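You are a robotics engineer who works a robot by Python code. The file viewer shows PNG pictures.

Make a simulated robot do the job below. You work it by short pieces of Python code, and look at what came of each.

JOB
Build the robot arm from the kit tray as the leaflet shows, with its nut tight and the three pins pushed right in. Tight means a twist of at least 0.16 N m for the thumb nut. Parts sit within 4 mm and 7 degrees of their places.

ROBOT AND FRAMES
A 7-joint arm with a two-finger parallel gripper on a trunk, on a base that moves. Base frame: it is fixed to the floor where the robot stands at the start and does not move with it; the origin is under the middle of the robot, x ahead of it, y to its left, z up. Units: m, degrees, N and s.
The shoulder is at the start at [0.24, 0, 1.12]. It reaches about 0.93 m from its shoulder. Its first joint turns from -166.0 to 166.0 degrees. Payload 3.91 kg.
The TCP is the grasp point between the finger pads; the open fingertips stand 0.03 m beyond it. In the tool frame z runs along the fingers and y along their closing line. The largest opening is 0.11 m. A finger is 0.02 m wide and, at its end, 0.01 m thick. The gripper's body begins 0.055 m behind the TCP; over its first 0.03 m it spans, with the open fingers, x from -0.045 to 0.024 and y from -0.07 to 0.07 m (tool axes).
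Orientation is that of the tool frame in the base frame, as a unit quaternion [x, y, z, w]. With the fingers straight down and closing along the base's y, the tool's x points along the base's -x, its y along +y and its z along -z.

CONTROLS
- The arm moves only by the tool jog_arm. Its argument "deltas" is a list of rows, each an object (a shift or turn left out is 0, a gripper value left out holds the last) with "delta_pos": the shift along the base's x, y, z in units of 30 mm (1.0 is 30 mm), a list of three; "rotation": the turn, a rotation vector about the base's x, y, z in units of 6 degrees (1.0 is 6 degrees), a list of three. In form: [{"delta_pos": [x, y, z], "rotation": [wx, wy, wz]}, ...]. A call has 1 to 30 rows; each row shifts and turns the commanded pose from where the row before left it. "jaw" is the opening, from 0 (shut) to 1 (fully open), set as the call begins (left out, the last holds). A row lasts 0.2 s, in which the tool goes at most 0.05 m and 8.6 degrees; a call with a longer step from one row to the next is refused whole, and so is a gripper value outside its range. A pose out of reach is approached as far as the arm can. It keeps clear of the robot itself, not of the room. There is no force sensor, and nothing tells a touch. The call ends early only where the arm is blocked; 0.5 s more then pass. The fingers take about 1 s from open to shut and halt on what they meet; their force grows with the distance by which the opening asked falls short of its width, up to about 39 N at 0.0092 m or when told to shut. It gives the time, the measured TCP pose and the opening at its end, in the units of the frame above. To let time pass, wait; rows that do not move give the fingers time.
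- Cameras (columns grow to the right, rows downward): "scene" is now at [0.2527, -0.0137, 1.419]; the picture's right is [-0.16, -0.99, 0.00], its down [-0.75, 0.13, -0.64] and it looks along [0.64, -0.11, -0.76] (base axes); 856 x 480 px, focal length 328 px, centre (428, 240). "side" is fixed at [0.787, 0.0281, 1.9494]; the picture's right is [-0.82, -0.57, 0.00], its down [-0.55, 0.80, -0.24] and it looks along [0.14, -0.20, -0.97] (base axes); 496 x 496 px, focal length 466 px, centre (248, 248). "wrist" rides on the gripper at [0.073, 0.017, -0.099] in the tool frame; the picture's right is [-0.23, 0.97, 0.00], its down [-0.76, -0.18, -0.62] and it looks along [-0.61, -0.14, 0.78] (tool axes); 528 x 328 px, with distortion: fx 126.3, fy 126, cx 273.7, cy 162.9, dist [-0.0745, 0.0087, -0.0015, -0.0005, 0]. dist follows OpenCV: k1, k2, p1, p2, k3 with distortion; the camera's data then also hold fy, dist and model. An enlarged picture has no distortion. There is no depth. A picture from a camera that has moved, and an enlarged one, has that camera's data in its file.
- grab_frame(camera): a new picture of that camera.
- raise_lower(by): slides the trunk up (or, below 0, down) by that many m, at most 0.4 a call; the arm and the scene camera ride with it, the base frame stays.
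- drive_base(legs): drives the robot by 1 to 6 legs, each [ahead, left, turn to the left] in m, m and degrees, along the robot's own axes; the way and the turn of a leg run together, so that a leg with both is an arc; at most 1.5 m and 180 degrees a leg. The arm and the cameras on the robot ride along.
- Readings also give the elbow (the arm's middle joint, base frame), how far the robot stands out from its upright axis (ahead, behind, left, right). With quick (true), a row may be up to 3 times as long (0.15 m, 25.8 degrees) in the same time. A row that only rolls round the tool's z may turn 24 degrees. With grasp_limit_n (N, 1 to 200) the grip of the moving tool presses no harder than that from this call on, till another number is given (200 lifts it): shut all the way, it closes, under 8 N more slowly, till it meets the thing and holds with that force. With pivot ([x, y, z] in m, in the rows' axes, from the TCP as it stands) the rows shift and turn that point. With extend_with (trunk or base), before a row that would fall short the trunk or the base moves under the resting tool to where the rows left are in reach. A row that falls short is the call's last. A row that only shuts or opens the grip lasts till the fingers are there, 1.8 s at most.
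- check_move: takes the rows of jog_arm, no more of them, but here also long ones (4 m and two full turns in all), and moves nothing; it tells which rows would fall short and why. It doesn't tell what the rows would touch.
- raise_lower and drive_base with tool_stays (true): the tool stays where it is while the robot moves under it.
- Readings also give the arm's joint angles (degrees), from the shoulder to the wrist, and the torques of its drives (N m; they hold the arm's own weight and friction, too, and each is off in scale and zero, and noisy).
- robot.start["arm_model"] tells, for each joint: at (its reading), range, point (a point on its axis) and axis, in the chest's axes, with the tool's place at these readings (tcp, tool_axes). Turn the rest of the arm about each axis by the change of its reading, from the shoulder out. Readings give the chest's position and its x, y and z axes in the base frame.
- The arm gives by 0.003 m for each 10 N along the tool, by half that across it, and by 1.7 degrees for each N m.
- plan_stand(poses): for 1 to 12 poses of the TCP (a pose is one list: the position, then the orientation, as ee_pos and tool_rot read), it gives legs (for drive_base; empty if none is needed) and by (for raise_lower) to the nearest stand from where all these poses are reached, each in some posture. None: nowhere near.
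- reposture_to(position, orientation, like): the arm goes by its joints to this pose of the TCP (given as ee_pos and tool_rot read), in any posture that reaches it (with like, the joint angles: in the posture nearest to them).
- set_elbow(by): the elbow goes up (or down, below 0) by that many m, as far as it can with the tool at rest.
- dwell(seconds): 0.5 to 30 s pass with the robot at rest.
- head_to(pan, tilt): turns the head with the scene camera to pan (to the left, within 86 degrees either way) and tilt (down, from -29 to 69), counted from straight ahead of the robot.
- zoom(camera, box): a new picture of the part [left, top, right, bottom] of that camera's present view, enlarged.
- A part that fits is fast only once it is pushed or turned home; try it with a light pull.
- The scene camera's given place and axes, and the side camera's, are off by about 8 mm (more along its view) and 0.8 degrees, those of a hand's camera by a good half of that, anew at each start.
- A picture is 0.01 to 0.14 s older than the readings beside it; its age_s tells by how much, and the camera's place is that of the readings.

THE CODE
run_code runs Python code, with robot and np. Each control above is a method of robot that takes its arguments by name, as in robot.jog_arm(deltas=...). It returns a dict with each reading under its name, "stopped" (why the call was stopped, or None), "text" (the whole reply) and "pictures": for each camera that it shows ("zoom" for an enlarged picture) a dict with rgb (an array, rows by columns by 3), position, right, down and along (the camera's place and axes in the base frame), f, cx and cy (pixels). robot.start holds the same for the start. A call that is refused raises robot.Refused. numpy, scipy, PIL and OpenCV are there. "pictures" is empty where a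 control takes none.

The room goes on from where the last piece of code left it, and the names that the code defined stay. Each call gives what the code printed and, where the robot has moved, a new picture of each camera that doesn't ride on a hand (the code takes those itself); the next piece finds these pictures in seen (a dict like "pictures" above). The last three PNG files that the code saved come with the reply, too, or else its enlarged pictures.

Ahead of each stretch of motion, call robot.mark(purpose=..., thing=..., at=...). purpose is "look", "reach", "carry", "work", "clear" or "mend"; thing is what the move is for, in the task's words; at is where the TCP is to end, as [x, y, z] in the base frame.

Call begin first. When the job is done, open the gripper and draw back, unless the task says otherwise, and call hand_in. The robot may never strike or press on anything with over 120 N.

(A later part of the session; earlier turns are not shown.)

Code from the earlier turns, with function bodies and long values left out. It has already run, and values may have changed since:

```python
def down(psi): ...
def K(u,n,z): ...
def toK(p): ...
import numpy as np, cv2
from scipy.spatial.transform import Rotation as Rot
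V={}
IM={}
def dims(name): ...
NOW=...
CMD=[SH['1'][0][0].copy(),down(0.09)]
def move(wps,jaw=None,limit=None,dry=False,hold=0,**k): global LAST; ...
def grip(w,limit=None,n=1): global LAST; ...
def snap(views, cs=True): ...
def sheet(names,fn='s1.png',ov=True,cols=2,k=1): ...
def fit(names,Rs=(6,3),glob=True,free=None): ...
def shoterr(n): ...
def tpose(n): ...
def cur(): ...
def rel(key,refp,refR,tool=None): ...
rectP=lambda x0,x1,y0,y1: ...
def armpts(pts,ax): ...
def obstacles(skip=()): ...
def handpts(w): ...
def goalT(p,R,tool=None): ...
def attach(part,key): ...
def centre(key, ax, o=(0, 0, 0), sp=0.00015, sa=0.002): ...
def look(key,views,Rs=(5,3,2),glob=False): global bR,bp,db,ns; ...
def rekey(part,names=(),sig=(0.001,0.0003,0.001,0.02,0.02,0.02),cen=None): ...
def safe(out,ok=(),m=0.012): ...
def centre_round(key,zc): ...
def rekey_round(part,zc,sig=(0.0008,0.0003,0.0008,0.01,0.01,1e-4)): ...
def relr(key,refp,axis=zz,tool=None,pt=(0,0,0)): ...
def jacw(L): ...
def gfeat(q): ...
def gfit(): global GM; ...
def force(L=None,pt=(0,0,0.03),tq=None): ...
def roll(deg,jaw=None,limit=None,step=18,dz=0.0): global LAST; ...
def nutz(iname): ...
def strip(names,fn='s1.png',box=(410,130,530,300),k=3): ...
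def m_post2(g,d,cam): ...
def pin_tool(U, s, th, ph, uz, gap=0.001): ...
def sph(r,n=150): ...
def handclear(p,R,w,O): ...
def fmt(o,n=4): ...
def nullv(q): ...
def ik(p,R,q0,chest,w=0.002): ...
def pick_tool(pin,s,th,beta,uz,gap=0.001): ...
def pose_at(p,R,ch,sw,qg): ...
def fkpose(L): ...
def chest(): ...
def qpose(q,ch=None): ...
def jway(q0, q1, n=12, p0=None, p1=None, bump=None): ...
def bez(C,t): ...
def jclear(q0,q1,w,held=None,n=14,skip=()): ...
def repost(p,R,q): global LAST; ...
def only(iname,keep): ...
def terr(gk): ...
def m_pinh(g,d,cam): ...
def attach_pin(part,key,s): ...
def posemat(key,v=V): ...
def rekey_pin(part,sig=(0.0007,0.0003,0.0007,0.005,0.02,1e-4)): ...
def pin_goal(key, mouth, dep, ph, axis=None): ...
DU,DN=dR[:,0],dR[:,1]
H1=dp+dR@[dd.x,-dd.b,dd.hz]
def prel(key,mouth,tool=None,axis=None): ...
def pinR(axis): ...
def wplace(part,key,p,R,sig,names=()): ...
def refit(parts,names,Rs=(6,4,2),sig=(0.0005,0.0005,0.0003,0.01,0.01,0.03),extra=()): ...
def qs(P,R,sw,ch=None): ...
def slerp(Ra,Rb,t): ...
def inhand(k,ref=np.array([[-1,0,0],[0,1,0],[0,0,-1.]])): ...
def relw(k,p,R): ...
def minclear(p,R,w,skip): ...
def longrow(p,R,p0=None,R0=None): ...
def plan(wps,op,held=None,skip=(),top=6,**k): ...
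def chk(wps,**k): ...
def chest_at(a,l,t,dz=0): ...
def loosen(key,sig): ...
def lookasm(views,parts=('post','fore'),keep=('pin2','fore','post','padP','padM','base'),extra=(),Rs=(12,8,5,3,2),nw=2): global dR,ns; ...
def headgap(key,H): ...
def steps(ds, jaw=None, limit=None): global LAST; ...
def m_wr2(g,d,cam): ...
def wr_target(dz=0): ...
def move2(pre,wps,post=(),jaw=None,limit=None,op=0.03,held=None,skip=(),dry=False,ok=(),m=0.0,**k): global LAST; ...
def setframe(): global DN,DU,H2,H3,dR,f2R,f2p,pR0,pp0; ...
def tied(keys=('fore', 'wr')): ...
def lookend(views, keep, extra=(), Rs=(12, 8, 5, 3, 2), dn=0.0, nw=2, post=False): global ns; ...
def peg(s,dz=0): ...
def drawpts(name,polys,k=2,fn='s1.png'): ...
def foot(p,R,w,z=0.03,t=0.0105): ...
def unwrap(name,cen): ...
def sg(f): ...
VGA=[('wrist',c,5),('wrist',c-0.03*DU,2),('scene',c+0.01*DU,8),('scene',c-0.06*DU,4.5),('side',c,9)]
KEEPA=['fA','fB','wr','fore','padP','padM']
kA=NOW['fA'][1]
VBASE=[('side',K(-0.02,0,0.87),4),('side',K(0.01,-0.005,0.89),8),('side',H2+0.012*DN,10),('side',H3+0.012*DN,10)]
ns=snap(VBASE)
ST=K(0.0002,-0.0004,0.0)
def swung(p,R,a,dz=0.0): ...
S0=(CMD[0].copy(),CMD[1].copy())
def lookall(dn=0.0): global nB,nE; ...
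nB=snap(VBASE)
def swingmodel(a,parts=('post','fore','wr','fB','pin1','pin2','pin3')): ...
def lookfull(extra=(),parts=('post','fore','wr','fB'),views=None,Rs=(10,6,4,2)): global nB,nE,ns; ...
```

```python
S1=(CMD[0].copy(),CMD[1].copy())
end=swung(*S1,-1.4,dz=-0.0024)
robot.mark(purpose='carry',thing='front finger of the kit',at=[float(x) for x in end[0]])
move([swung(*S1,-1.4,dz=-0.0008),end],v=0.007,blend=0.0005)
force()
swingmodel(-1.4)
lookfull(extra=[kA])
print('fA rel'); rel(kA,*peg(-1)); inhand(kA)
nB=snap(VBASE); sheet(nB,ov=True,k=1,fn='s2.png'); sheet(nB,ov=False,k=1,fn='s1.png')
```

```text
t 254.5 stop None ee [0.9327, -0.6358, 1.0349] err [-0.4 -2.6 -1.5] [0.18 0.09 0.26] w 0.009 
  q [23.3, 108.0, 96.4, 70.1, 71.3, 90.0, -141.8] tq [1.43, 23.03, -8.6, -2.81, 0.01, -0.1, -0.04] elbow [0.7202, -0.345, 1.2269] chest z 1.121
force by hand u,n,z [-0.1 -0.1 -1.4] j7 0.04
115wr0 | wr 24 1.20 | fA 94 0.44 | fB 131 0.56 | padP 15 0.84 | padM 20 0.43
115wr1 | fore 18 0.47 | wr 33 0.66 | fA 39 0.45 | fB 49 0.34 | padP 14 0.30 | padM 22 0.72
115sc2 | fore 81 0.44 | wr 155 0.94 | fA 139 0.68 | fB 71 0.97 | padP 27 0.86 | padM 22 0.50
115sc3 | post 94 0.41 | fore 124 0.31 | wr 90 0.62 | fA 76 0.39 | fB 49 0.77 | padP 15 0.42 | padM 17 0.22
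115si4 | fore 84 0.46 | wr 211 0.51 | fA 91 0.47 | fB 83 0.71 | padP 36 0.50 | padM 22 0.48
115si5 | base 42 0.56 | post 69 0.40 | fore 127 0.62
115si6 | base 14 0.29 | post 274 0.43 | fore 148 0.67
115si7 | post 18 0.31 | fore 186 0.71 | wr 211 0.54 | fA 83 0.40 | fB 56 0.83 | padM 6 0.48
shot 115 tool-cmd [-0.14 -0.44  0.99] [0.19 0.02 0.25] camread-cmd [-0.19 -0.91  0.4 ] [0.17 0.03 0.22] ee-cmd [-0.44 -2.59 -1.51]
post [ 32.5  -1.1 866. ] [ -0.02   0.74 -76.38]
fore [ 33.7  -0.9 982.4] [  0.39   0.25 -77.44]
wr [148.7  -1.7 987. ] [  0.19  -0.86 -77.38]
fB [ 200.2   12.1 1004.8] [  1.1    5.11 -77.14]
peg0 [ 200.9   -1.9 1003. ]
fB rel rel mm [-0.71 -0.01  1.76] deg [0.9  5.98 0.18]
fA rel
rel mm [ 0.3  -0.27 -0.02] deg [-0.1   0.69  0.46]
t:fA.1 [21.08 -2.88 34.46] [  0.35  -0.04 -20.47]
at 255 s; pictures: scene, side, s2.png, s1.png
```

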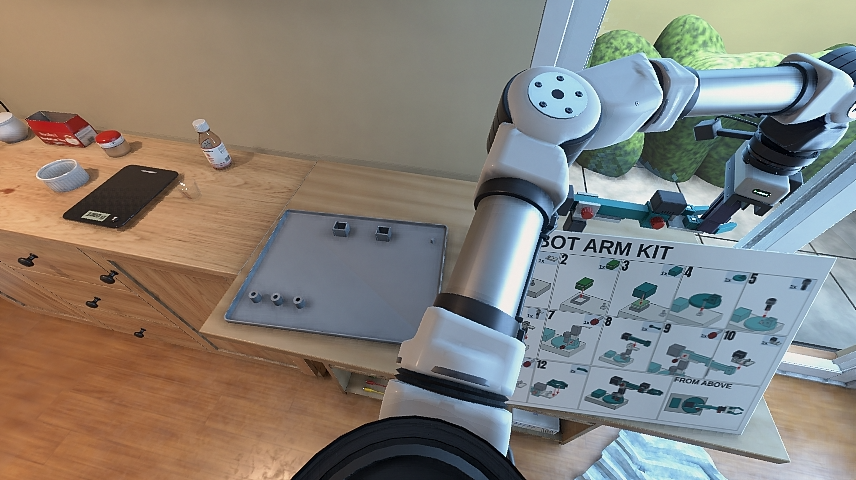

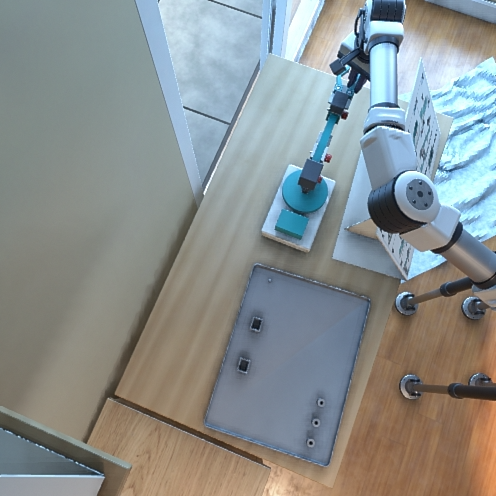

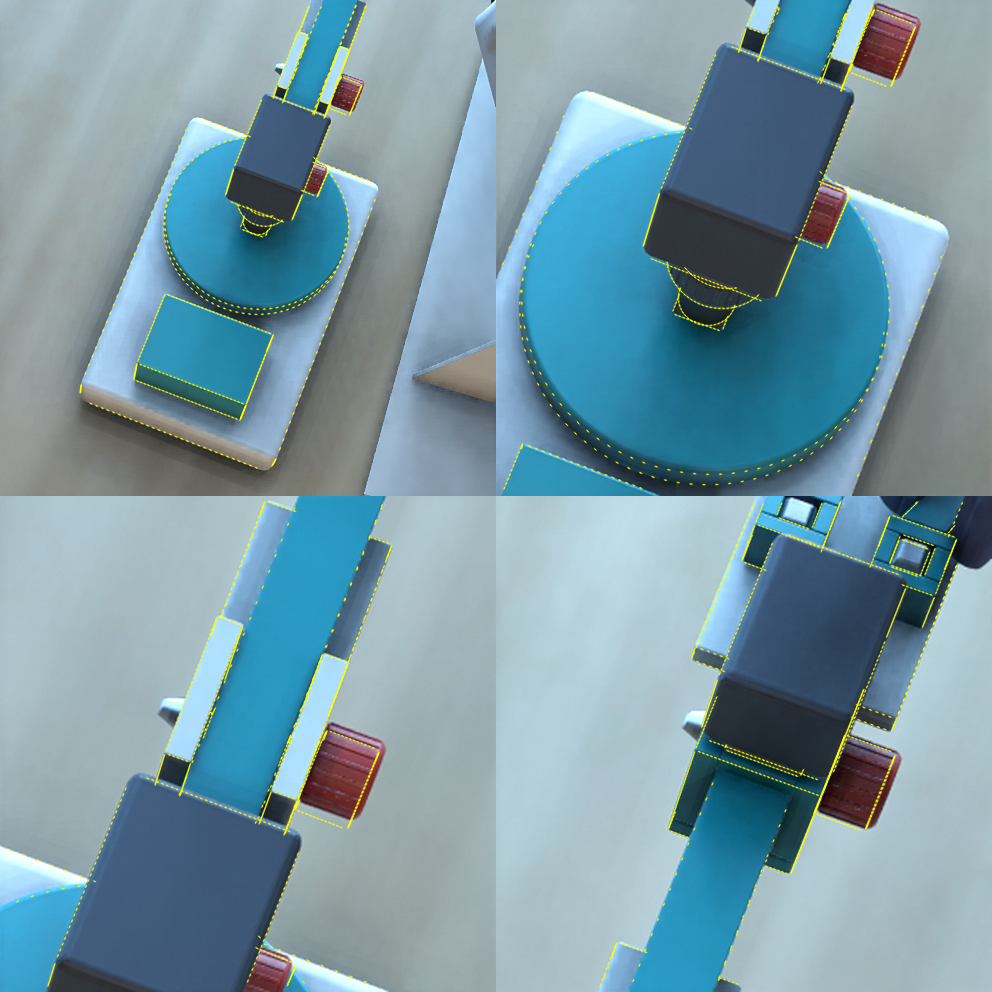

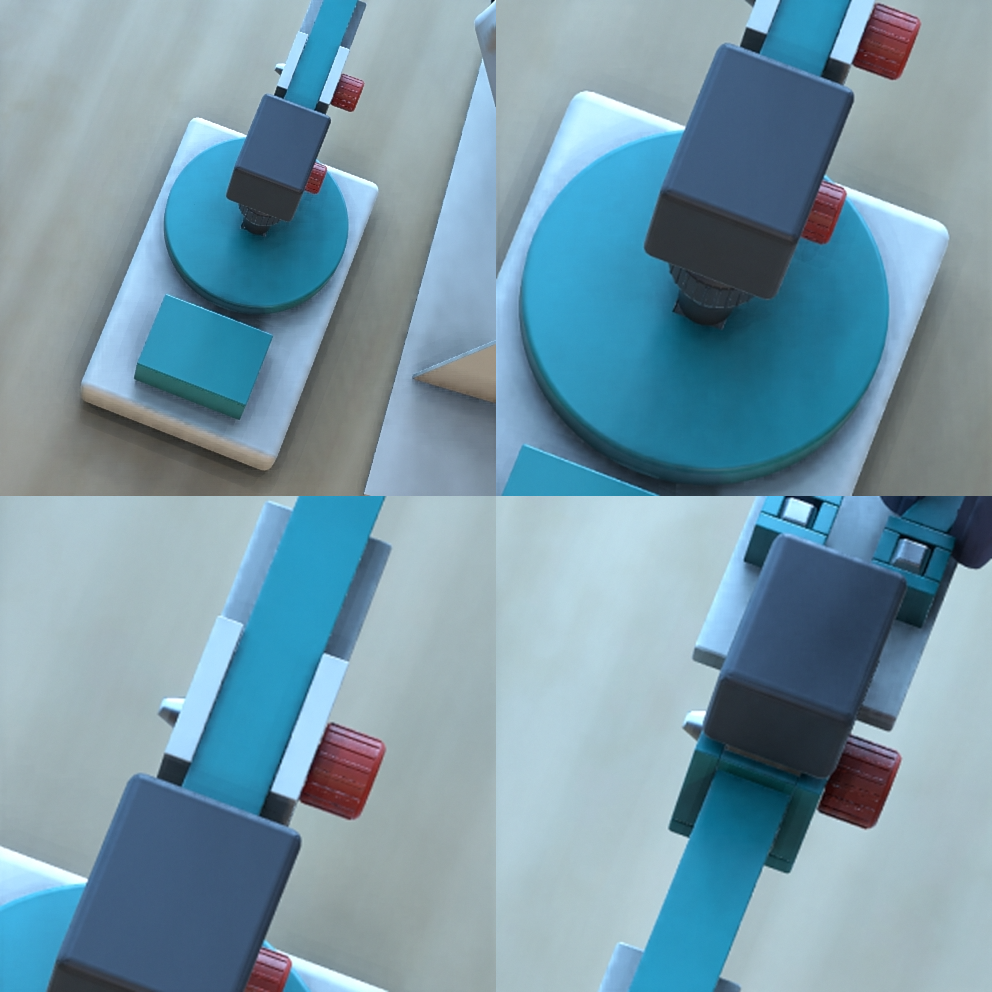

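```python
tp,tR=tpose(cur()); pk,Rk=posemat(kA)
wplace('fA','w:fA2',tp+tR@pk,tR@Rk,(0.001,0.001,0.001,0.03,0.06,0.05))
FINAL=K(-0.16,0.0,1.16)
robot.mark(purpose='clear',thing='front finger of the kit',at=[float(x) for x in FINAL])
grip(0.019)
ns=snap(VGA); sheet(ns,ov=True,k=1,fn='s1.png'); sheet(ns,ov=False,k=1,fn='s2.png')
```

```text
t 255.4 stop None ee [0.9328, -0.6359, 1.0346] err [-0.3 -2.7 -1.8] [0.18 0.09 0.1 ] w 0.0192 
  q [23.3, 107.9, 96.5, 70.1, 71.3, 90.0, -141.7] tq [0.67, 23.49, -9.42, -2.47, -0.05, -0.08, -0.01] elbow [0.7169, -0.3429, 1.23] chest z 1.121
at 256 s; pictures: scene, side, s1.png, s2.png
```

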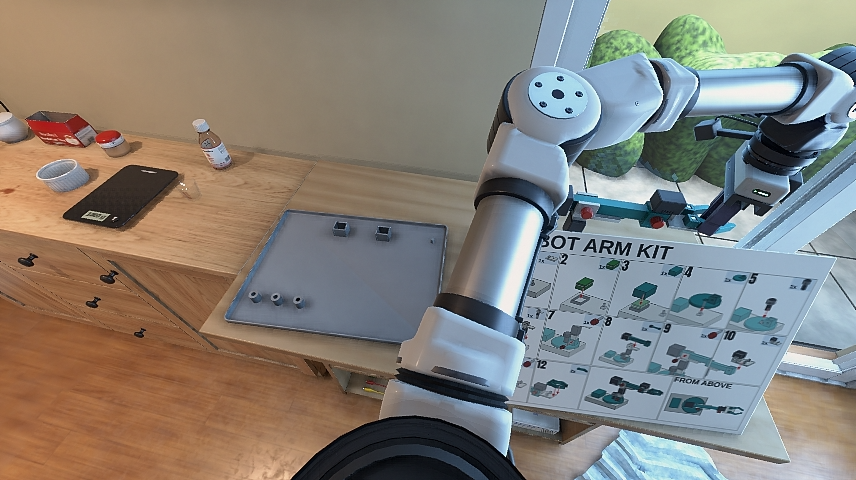

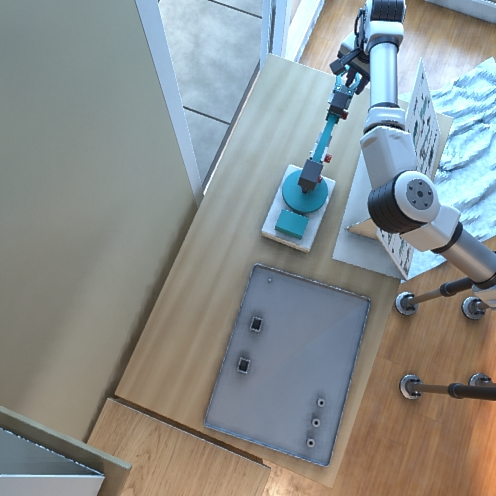

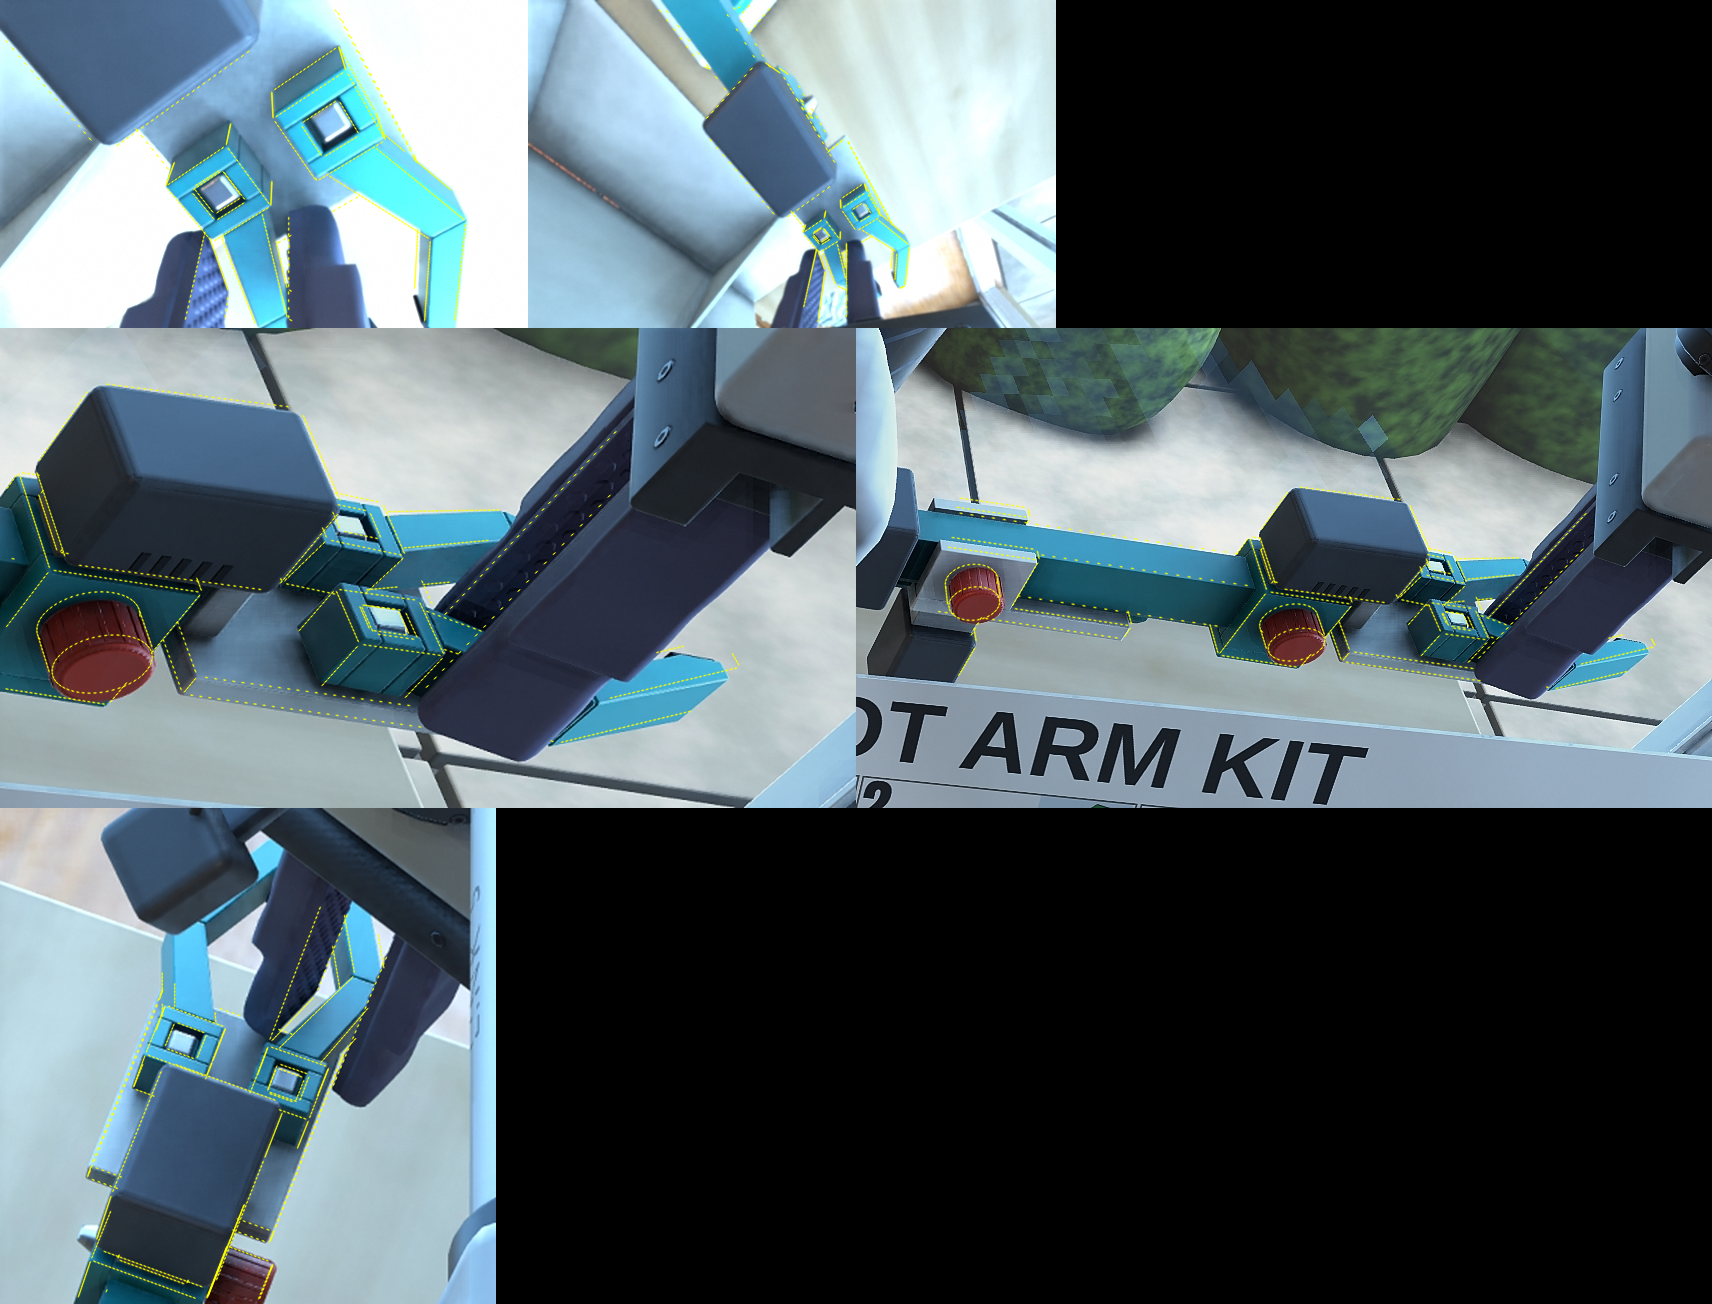

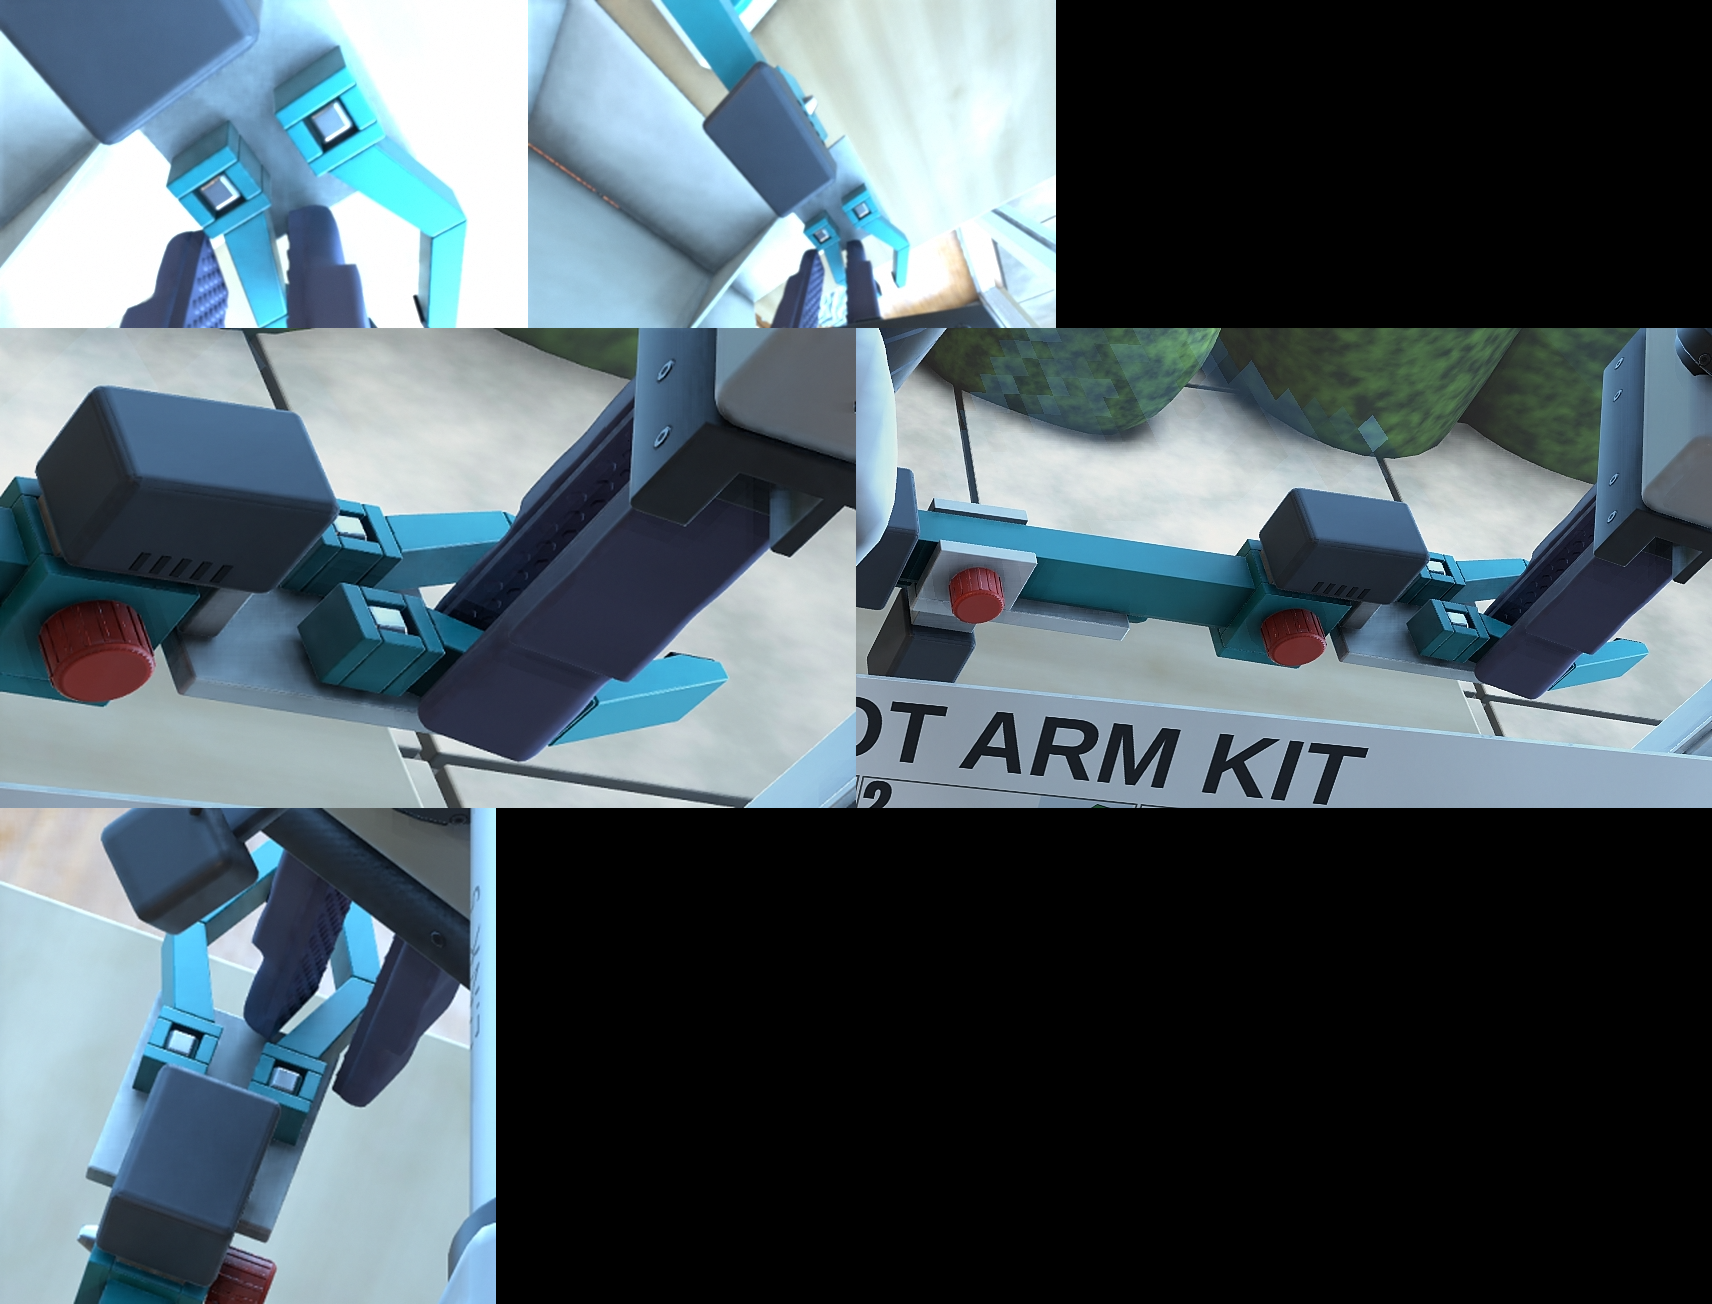

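```python
def nudge(k,pitch=0,d=(0,0,0)):
    p,R=posemat(NOW[k][1]); R2=R@Rot.from_euler('y',pitch,degrees=True).as_matrix()
    wplace(k,'w:%s_s%d'%(k,len(V)),p+R@np.array(d),R2,(0.002,0.002,0.001,0.03,0.03,0.05))
nudge('wr',1.3); nudge('fA',4,(0,0,0.001)); nudge('fB',-0.5,(0,0,-0.0005))
lookfull(parts=('post','fore','wr','fB','fA'),Rs=(10,8,6,4,3,2))
print('fA rel',end=' '); relw(NOW['fA'][1],*peg(-1))
sheet(ns[:5],ov=True,k=1,fn='s1.png')
```

```text
118wr0 | wr 27 1.08 | fA 118 0.35 | fB 137 0.45 | padP 11 0.83 | padM 32 0.20
118wr1 | fore 28 0.45 | wr 48 0.39 | fA 51 0.45 | fB 56 0.34 | padP 17 0.39 | padM 25 0.31
118sc2 | fore 82 0.60 | wr 164 0.58 | fA 136 0.47 | fB 90 0.58 | padP 28 1.06 | padM 22 0.13
118sc3 | post 94 0.41 | fore 123 0.14 | wr 94 0.40 | fA 75 0.31 | fB 50 0.41 | padP 16 0.63 | padM 17 0.08
118si4 | fore 76 0.54 | wr 233 0.32 | fA 137 0.41 | fB 83 0.47 | padP 45 0.24 | padM 21 0.26
118si5 | base 42 0.50 | post 71 0.39 | fore 131 0.40
118si6 | base 14 0.48 | post 273 0.45 | fore 145 0.44
118si7 | post 18 0.30 | fore 174 0.62 | wr 229 0.30 | fA 104 0.40 | fB 53 0.60 | padM 9 0.34
shot 118 tool-cmd [ 0.08 -1.18  0.12] [0.21 0.05 0.15] camread-cmd [-0.17 -0.82 -0.26] [0.21 0.07 0.15] ee-cmd [-0.34 -2.69 -1.81]
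post [ 32.7  -1.2 865.4] [ -0.1    0.51 -76.21]
fore [ 33.4  -0.9 982.4] [  0.19   0.44 -77.24]
wr [148.4  -1.2 987. ] [  0.12  -0.29 -77.29]
fB [ 200.6   12.5 1004.2] [  0.32   4.08 -77.17]
fA [ 200.8  -15.4 1004.1] [  0.35   3.63 -77.49]
peg0 [ 200.7   -1.4 1002.5]
fB rel rel mm [-0.2  -0.15  1.74] deg [0.2  4.37 0.1 ]
fA rel rel mm [ 0.1  -0.02  1.63] deg [ 0.24  3.92 -0.22]
at 256 s; pictures: s1.png
```

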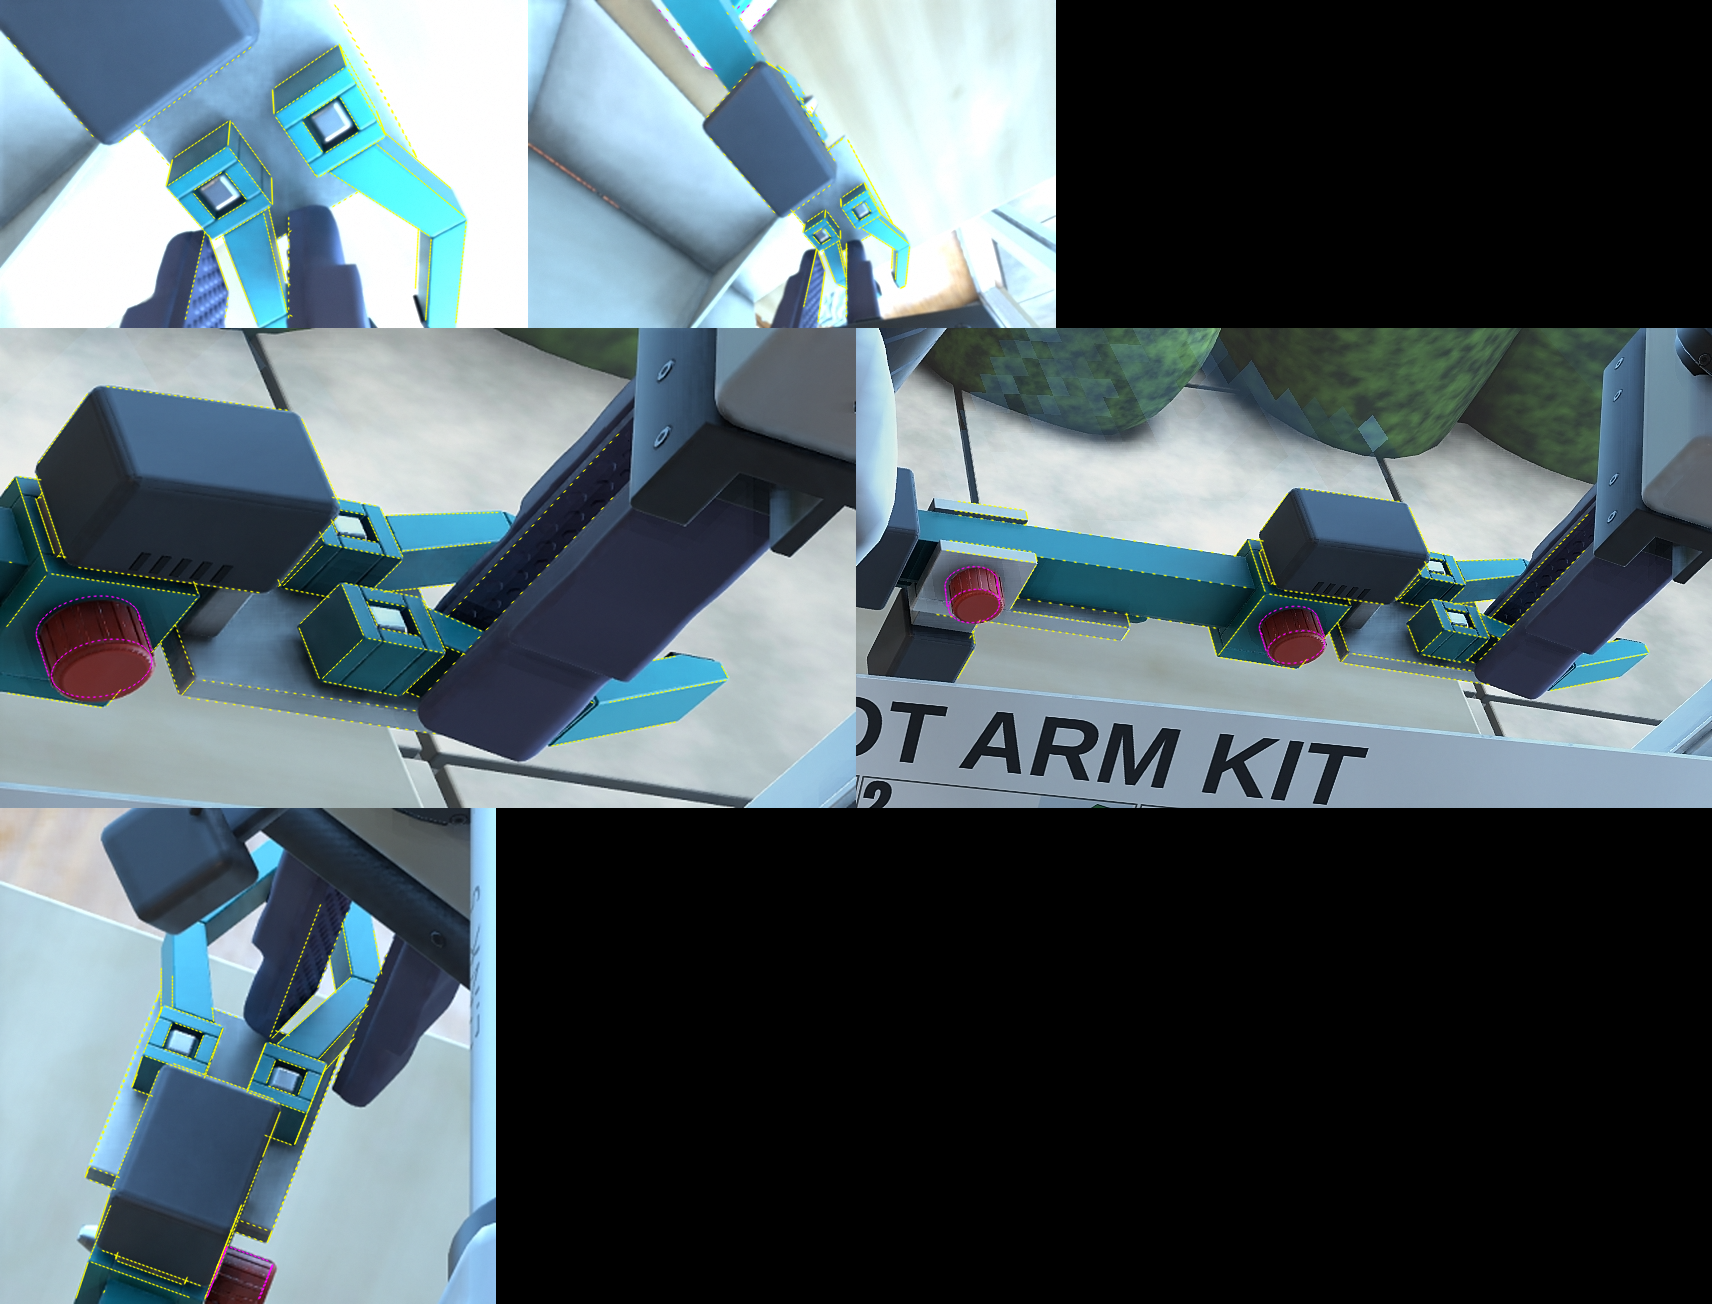

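```python
for k in V:
    if k.startswith('w:pin1') or k.startswith('w:disc') or k.startswith('w:post_'):
        p,R=posemat(k); print(k,(toK(p)*1000).round(1),np.degrees(V[k][3:]).round(2))
print('H1',toK(H1)*1000, dims('pinh') if 'd:pinh' in V else None)
print(dims('disc'))
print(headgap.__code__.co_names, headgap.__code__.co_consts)
for n in IM:
    if IM[n]['cam']=='side' and any('pin1' in str(p) for p in IM[n]['parts']): print(n,end=' ')
print(IM[ns[5]]['parts'])
```

```text
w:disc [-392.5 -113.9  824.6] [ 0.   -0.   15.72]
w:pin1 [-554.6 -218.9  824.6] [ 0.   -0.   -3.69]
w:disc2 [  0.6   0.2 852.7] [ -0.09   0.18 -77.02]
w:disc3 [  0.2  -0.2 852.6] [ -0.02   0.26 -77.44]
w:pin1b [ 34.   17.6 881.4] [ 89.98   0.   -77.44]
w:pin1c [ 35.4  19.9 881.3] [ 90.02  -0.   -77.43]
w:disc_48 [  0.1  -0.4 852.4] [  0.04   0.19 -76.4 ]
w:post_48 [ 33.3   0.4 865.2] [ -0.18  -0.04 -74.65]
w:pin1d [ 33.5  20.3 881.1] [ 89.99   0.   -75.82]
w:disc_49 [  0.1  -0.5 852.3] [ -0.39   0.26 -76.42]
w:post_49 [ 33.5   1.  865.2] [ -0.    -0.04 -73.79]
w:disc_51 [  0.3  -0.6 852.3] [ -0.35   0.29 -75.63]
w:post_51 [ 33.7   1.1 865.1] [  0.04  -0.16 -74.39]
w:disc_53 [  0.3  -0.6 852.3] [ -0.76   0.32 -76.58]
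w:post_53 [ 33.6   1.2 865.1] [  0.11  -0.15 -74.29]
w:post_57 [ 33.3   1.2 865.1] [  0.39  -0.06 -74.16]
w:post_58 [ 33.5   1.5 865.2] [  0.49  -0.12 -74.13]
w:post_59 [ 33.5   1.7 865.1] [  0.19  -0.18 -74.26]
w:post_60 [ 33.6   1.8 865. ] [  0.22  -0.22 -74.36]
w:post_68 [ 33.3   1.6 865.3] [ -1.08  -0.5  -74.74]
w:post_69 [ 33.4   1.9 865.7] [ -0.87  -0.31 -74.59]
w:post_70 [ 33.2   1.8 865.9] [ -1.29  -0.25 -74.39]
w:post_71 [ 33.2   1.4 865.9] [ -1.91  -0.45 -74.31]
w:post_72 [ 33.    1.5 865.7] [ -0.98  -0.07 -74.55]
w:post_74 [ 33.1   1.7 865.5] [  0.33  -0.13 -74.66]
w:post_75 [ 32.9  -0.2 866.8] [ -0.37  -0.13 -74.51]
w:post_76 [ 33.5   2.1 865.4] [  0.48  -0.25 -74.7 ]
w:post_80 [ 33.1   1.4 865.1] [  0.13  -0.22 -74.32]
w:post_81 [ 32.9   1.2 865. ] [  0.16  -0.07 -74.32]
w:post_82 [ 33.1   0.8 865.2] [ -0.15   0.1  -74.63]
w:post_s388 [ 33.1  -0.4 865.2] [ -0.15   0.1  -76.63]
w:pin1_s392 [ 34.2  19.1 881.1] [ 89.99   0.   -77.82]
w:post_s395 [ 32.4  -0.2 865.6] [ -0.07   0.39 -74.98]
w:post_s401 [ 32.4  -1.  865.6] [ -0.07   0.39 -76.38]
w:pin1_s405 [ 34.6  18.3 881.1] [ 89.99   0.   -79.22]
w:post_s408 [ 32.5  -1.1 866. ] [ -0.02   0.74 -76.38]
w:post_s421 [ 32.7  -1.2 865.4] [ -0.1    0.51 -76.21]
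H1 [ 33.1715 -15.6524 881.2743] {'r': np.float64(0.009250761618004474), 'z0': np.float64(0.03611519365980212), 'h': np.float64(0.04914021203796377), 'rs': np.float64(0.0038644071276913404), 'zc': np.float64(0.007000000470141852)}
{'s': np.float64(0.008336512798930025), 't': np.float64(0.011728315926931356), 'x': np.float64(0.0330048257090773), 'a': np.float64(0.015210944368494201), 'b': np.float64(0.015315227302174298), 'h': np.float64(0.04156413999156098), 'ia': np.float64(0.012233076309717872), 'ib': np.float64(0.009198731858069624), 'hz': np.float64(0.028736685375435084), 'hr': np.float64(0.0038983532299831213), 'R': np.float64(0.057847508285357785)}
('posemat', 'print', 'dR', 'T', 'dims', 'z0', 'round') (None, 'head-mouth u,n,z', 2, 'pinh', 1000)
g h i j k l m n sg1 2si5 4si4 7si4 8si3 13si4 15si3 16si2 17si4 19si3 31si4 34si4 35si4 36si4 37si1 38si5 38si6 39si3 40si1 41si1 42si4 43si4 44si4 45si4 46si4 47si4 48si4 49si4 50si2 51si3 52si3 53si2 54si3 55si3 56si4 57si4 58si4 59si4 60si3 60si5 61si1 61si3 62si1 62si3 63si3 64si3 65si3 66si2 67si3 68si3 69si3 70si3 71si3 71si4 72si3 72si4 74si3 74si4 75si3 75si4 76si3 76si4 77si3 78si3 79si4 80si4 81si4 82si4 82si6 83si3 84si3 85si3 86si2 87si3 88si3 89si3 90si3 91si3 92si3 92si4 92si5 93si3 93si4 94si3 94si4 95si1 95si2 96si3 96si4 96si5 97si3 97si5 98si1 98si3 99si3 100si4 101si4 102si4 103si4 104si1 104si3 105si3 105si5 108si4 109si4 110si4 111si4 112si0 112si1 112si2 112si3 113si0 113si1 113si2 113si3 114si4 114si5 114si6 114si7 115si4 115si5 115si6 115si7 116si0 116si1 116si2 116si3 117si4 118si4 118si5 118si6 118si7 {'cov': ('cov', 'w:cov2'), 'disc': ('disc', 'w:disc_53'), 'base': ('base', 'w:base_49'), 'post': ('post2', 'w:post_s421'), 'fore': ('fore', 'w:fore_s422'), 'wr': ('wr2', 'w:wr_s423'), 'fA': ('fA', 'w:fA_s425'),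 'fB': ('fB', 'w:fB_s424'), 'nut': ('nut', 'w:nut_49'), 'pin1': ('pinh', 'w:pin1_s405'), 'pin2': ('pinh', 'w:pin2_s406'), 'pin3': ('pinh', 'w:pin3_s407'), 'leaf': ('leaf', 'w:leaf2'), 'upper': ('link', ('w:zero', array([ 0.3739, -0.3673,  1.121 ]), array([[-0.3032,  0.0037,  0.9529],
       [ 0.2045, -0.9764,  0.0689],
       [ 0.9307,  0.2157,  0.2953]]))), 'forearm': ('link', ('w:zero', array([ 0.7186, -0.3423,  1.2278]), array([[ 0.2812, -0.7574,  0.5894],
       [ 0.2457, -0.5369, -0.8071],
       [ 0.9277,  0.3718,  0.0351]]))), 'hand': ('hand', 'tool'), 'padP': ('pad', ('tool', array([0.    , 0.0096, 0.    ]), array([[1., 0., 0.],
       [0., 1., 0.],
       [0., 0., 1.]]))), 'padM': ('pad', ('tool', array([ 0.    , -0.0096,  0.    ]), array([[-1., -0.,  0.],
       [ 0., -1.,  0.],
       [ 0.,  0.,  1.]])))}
at 256 s; pictures: none, as the robot has not moved
```

```python
def fitpin(name,ims,yawdeg,extra=(),Rs=(8,5,3,2),sig=(0.002,0.002,0.0003,0.002,0.002,0.01)):
    p,R=posemat(NOW[name][1])
    key='w:%s_f%d'%(name,len(V))
    R2=Rot.from_euler('xyz',[90,0,yawdeg],degrees=True).as_matrix()
    hd=p+R@np.array([0,0,0.04]); p2=hd-R2@np.array([0,0,0.04])
    wplace(name,key,p2,R2,sig)
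    for n in ims:
        IM[n]['parts'][name]=('pinh',key); only(n,[name])
    fit(ims,Rs=Rs,glob=False,free=[key]+list(extra))
    p,R=posemat(key)
    print(name,'head underside',(toK(p+R@np.array([0,0,0.0361]))*1000).round(1),'outer',(toK(p+R@np.array([0,0,0.0491]))*1000).round(1),'yaw',np.degrees(V[key][5]).round(1))
    return key
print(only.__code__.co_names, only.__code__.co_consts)
for n in ['53si2','60si3','112si1']:
    print(n,IM[n]['f'],IM[n]['parts'].get('pin1'))
hp1=K(0.033,-0.022,0.881)
ns=snap([('side',hp1,12),('side',hp1,6)])
k1=fitpin('pin1',list(ns),-76.5)
sheet(ns,ov=True,k=1,fn='s1.png'); sheet(ns,ov=False,k=1,fn='s2.png')
```

```text
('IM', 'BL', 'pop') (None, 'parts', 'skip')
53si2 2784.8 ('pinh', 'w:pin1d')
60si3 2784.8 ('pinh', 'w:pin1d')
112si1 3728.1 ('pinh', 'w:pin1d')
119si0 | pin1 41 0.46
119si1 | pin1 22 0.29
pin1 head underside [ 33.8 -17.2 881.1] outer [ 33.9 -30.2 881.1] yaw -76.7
at 256 s; pictures: s1.png, s2.png
```

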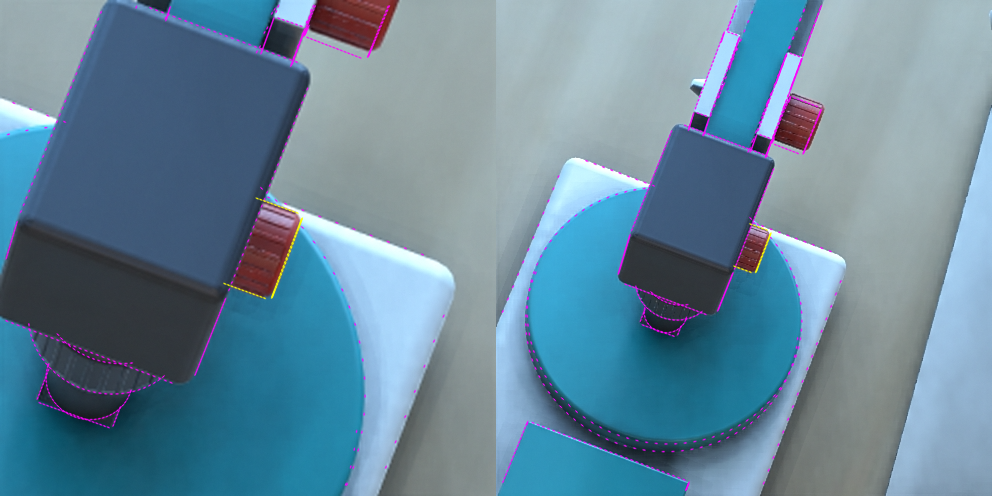

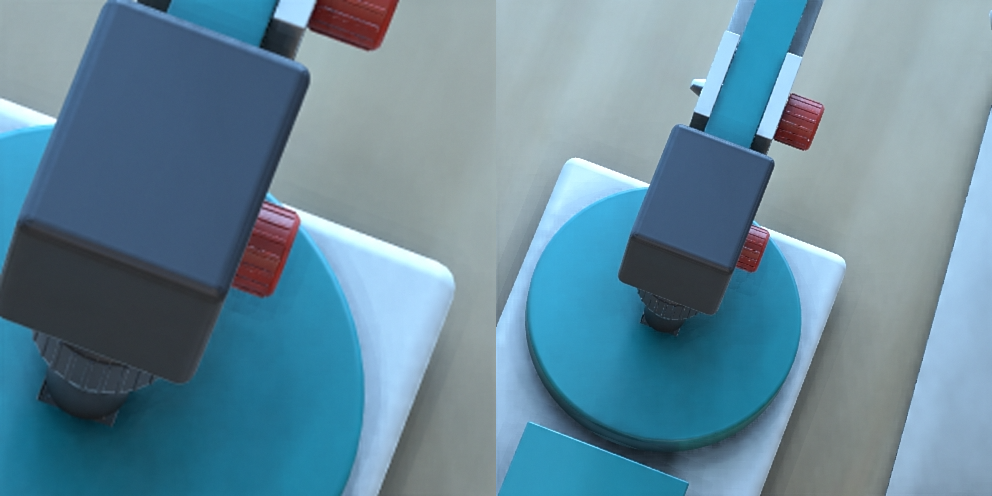

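```python
p0,R0=CMD
FINAL=K(-0.18,-0.04,1.11); RF=down(-77)
up=p0+np.array([0,0,0.065])
wps=[(up,R0),(K(0.12,-0.02,1.125),slerp(R0,RF,0.25)),(FINAL,RF)]
out=plan(wps,0.11,skip=(),top=14)
out=plan([(up,R0)],0.019,skip=(),top=8)
print(minclear(FINAL,RF,0.11,()))
print(minclear(up,R0,0.11,()))
```

```text
14 rows; every row is in reach
clear: finger-fB 4.7 @0 | finger-wr 13.8 @0 | finger-fA 38.7 @0 | finger-leaflet 43.3 @0 | rail-leaflet 50.3 @0 | rail-wr 51.5 @0 | finger-pin3 53.4 @0 | finger-fore 59.6 @1 | upper-leaflet 70.7 @0 | rail-fA 73.2 @0 | rail-fB 73.7 @0 | finger-post 73.9 @8.5 | rail-fore 80.7 @0 | forearm-leaflet 82.4 @0 | joint margin 11 q [ -36.  107.   75.  103.   69.  100. -140.]
4 rows; every row is in reach
clear: finger-fA 2.2 @1 | finger-wr 3.8 @0 | finger-fB 8.4 @1 | finger-fore 45.3 @0 | finger-pin3 48.4 @0 | rail-leaflet 50.3 @0 | rail-wr 51.5 @0 | upper-leaflet 70.7 @0 | joint margin 13 q [  25.  111.   92.   65.   70.   96. -140.]

finger-leaflet 44.8 finger-fB 56.9 finger-wr 61.3
at 256 s; pictures: scene, side
```

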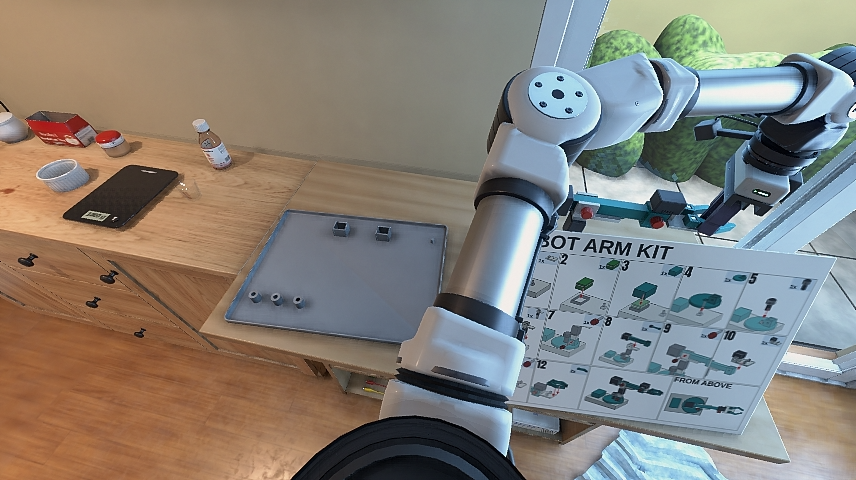

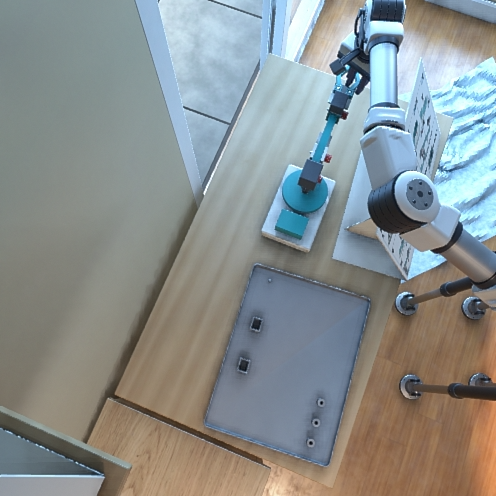

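```python
robot.mark(purpose='clear',thing='finished kit arm',at=[float(x) for x in FINAL])
ax_=-R0[:,0]; ax_[2]=0
move2([0.0006*ax_+np.array([0,0,0.005]),0.0004*ax_+np.array([0,0,0.012])],[(up+0.001*ax_,R0)],op=0.019,m=0.001)
move([(K(0.12,-0.02,1.125),slerp(R0,RF,0.25)),(FINAL,RF)],jaw=0.11)
hp1=K(0.033,-0.02,0.881)
ns=snap([('wrist',hp1,8),('wrist',K(0.02,-0.01,0.92),3.5),('scene',K(0.12,0,1.0),3.5),('side',K(0.1,0,0.95),2.6)])
sheet(ns,ov=False,k=1,fn='s1.png'); sheet(ns,ov=True,k=1,fn='s2.png')
```

```text
6 rows; every row is in reach
clear: finger-fA 2.3 @0 | finger-wr 3.8 @0 | finger-fB 8.4 @0 | finger-fore 45.3 @0 | finger-pin3 48.4 @0 | rail-leaflet 50.3 @0 | rail-wr 51.5 @0 | upper-leaflet 70.7 @0 | joint margin 13 q [  25.  111.   91.   65.   71.   97. -140.]
t 257.1 stop None ee [0.9336, -0.6345, 1.1018] err [ 0.6 -0.3  0.4] [0.18 0.09 0.1 ] w 0.0192 
  q [25.0, 112.4, 93.9, 64.6, 68.4, 95.8, -139.2] tq [0.79, 24.17, -8.97, -2.54, -0.05, -0.07, -0.09] elbow [0.7074, -0.3552, 1.2558] chest z 1.121
t 260.2 stop None ee [0.8248, -0.2484, 1.111] err [-0.4 -2.3  1. ] [-0.16 -0.02  0.24] w 0.1101 
  q [-36.9, 110.7, 76.4, 102.2, 66.6, 98.0, -139.4] tq [1.74, 17.69, -9.7, -2.82, -0.05, -0.03, -0.05] elbow [0.5188, -0.0662, 1.2543] chest z 1.1168
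at 260 s; pictures: scene, side, s1.png, s2.png
```

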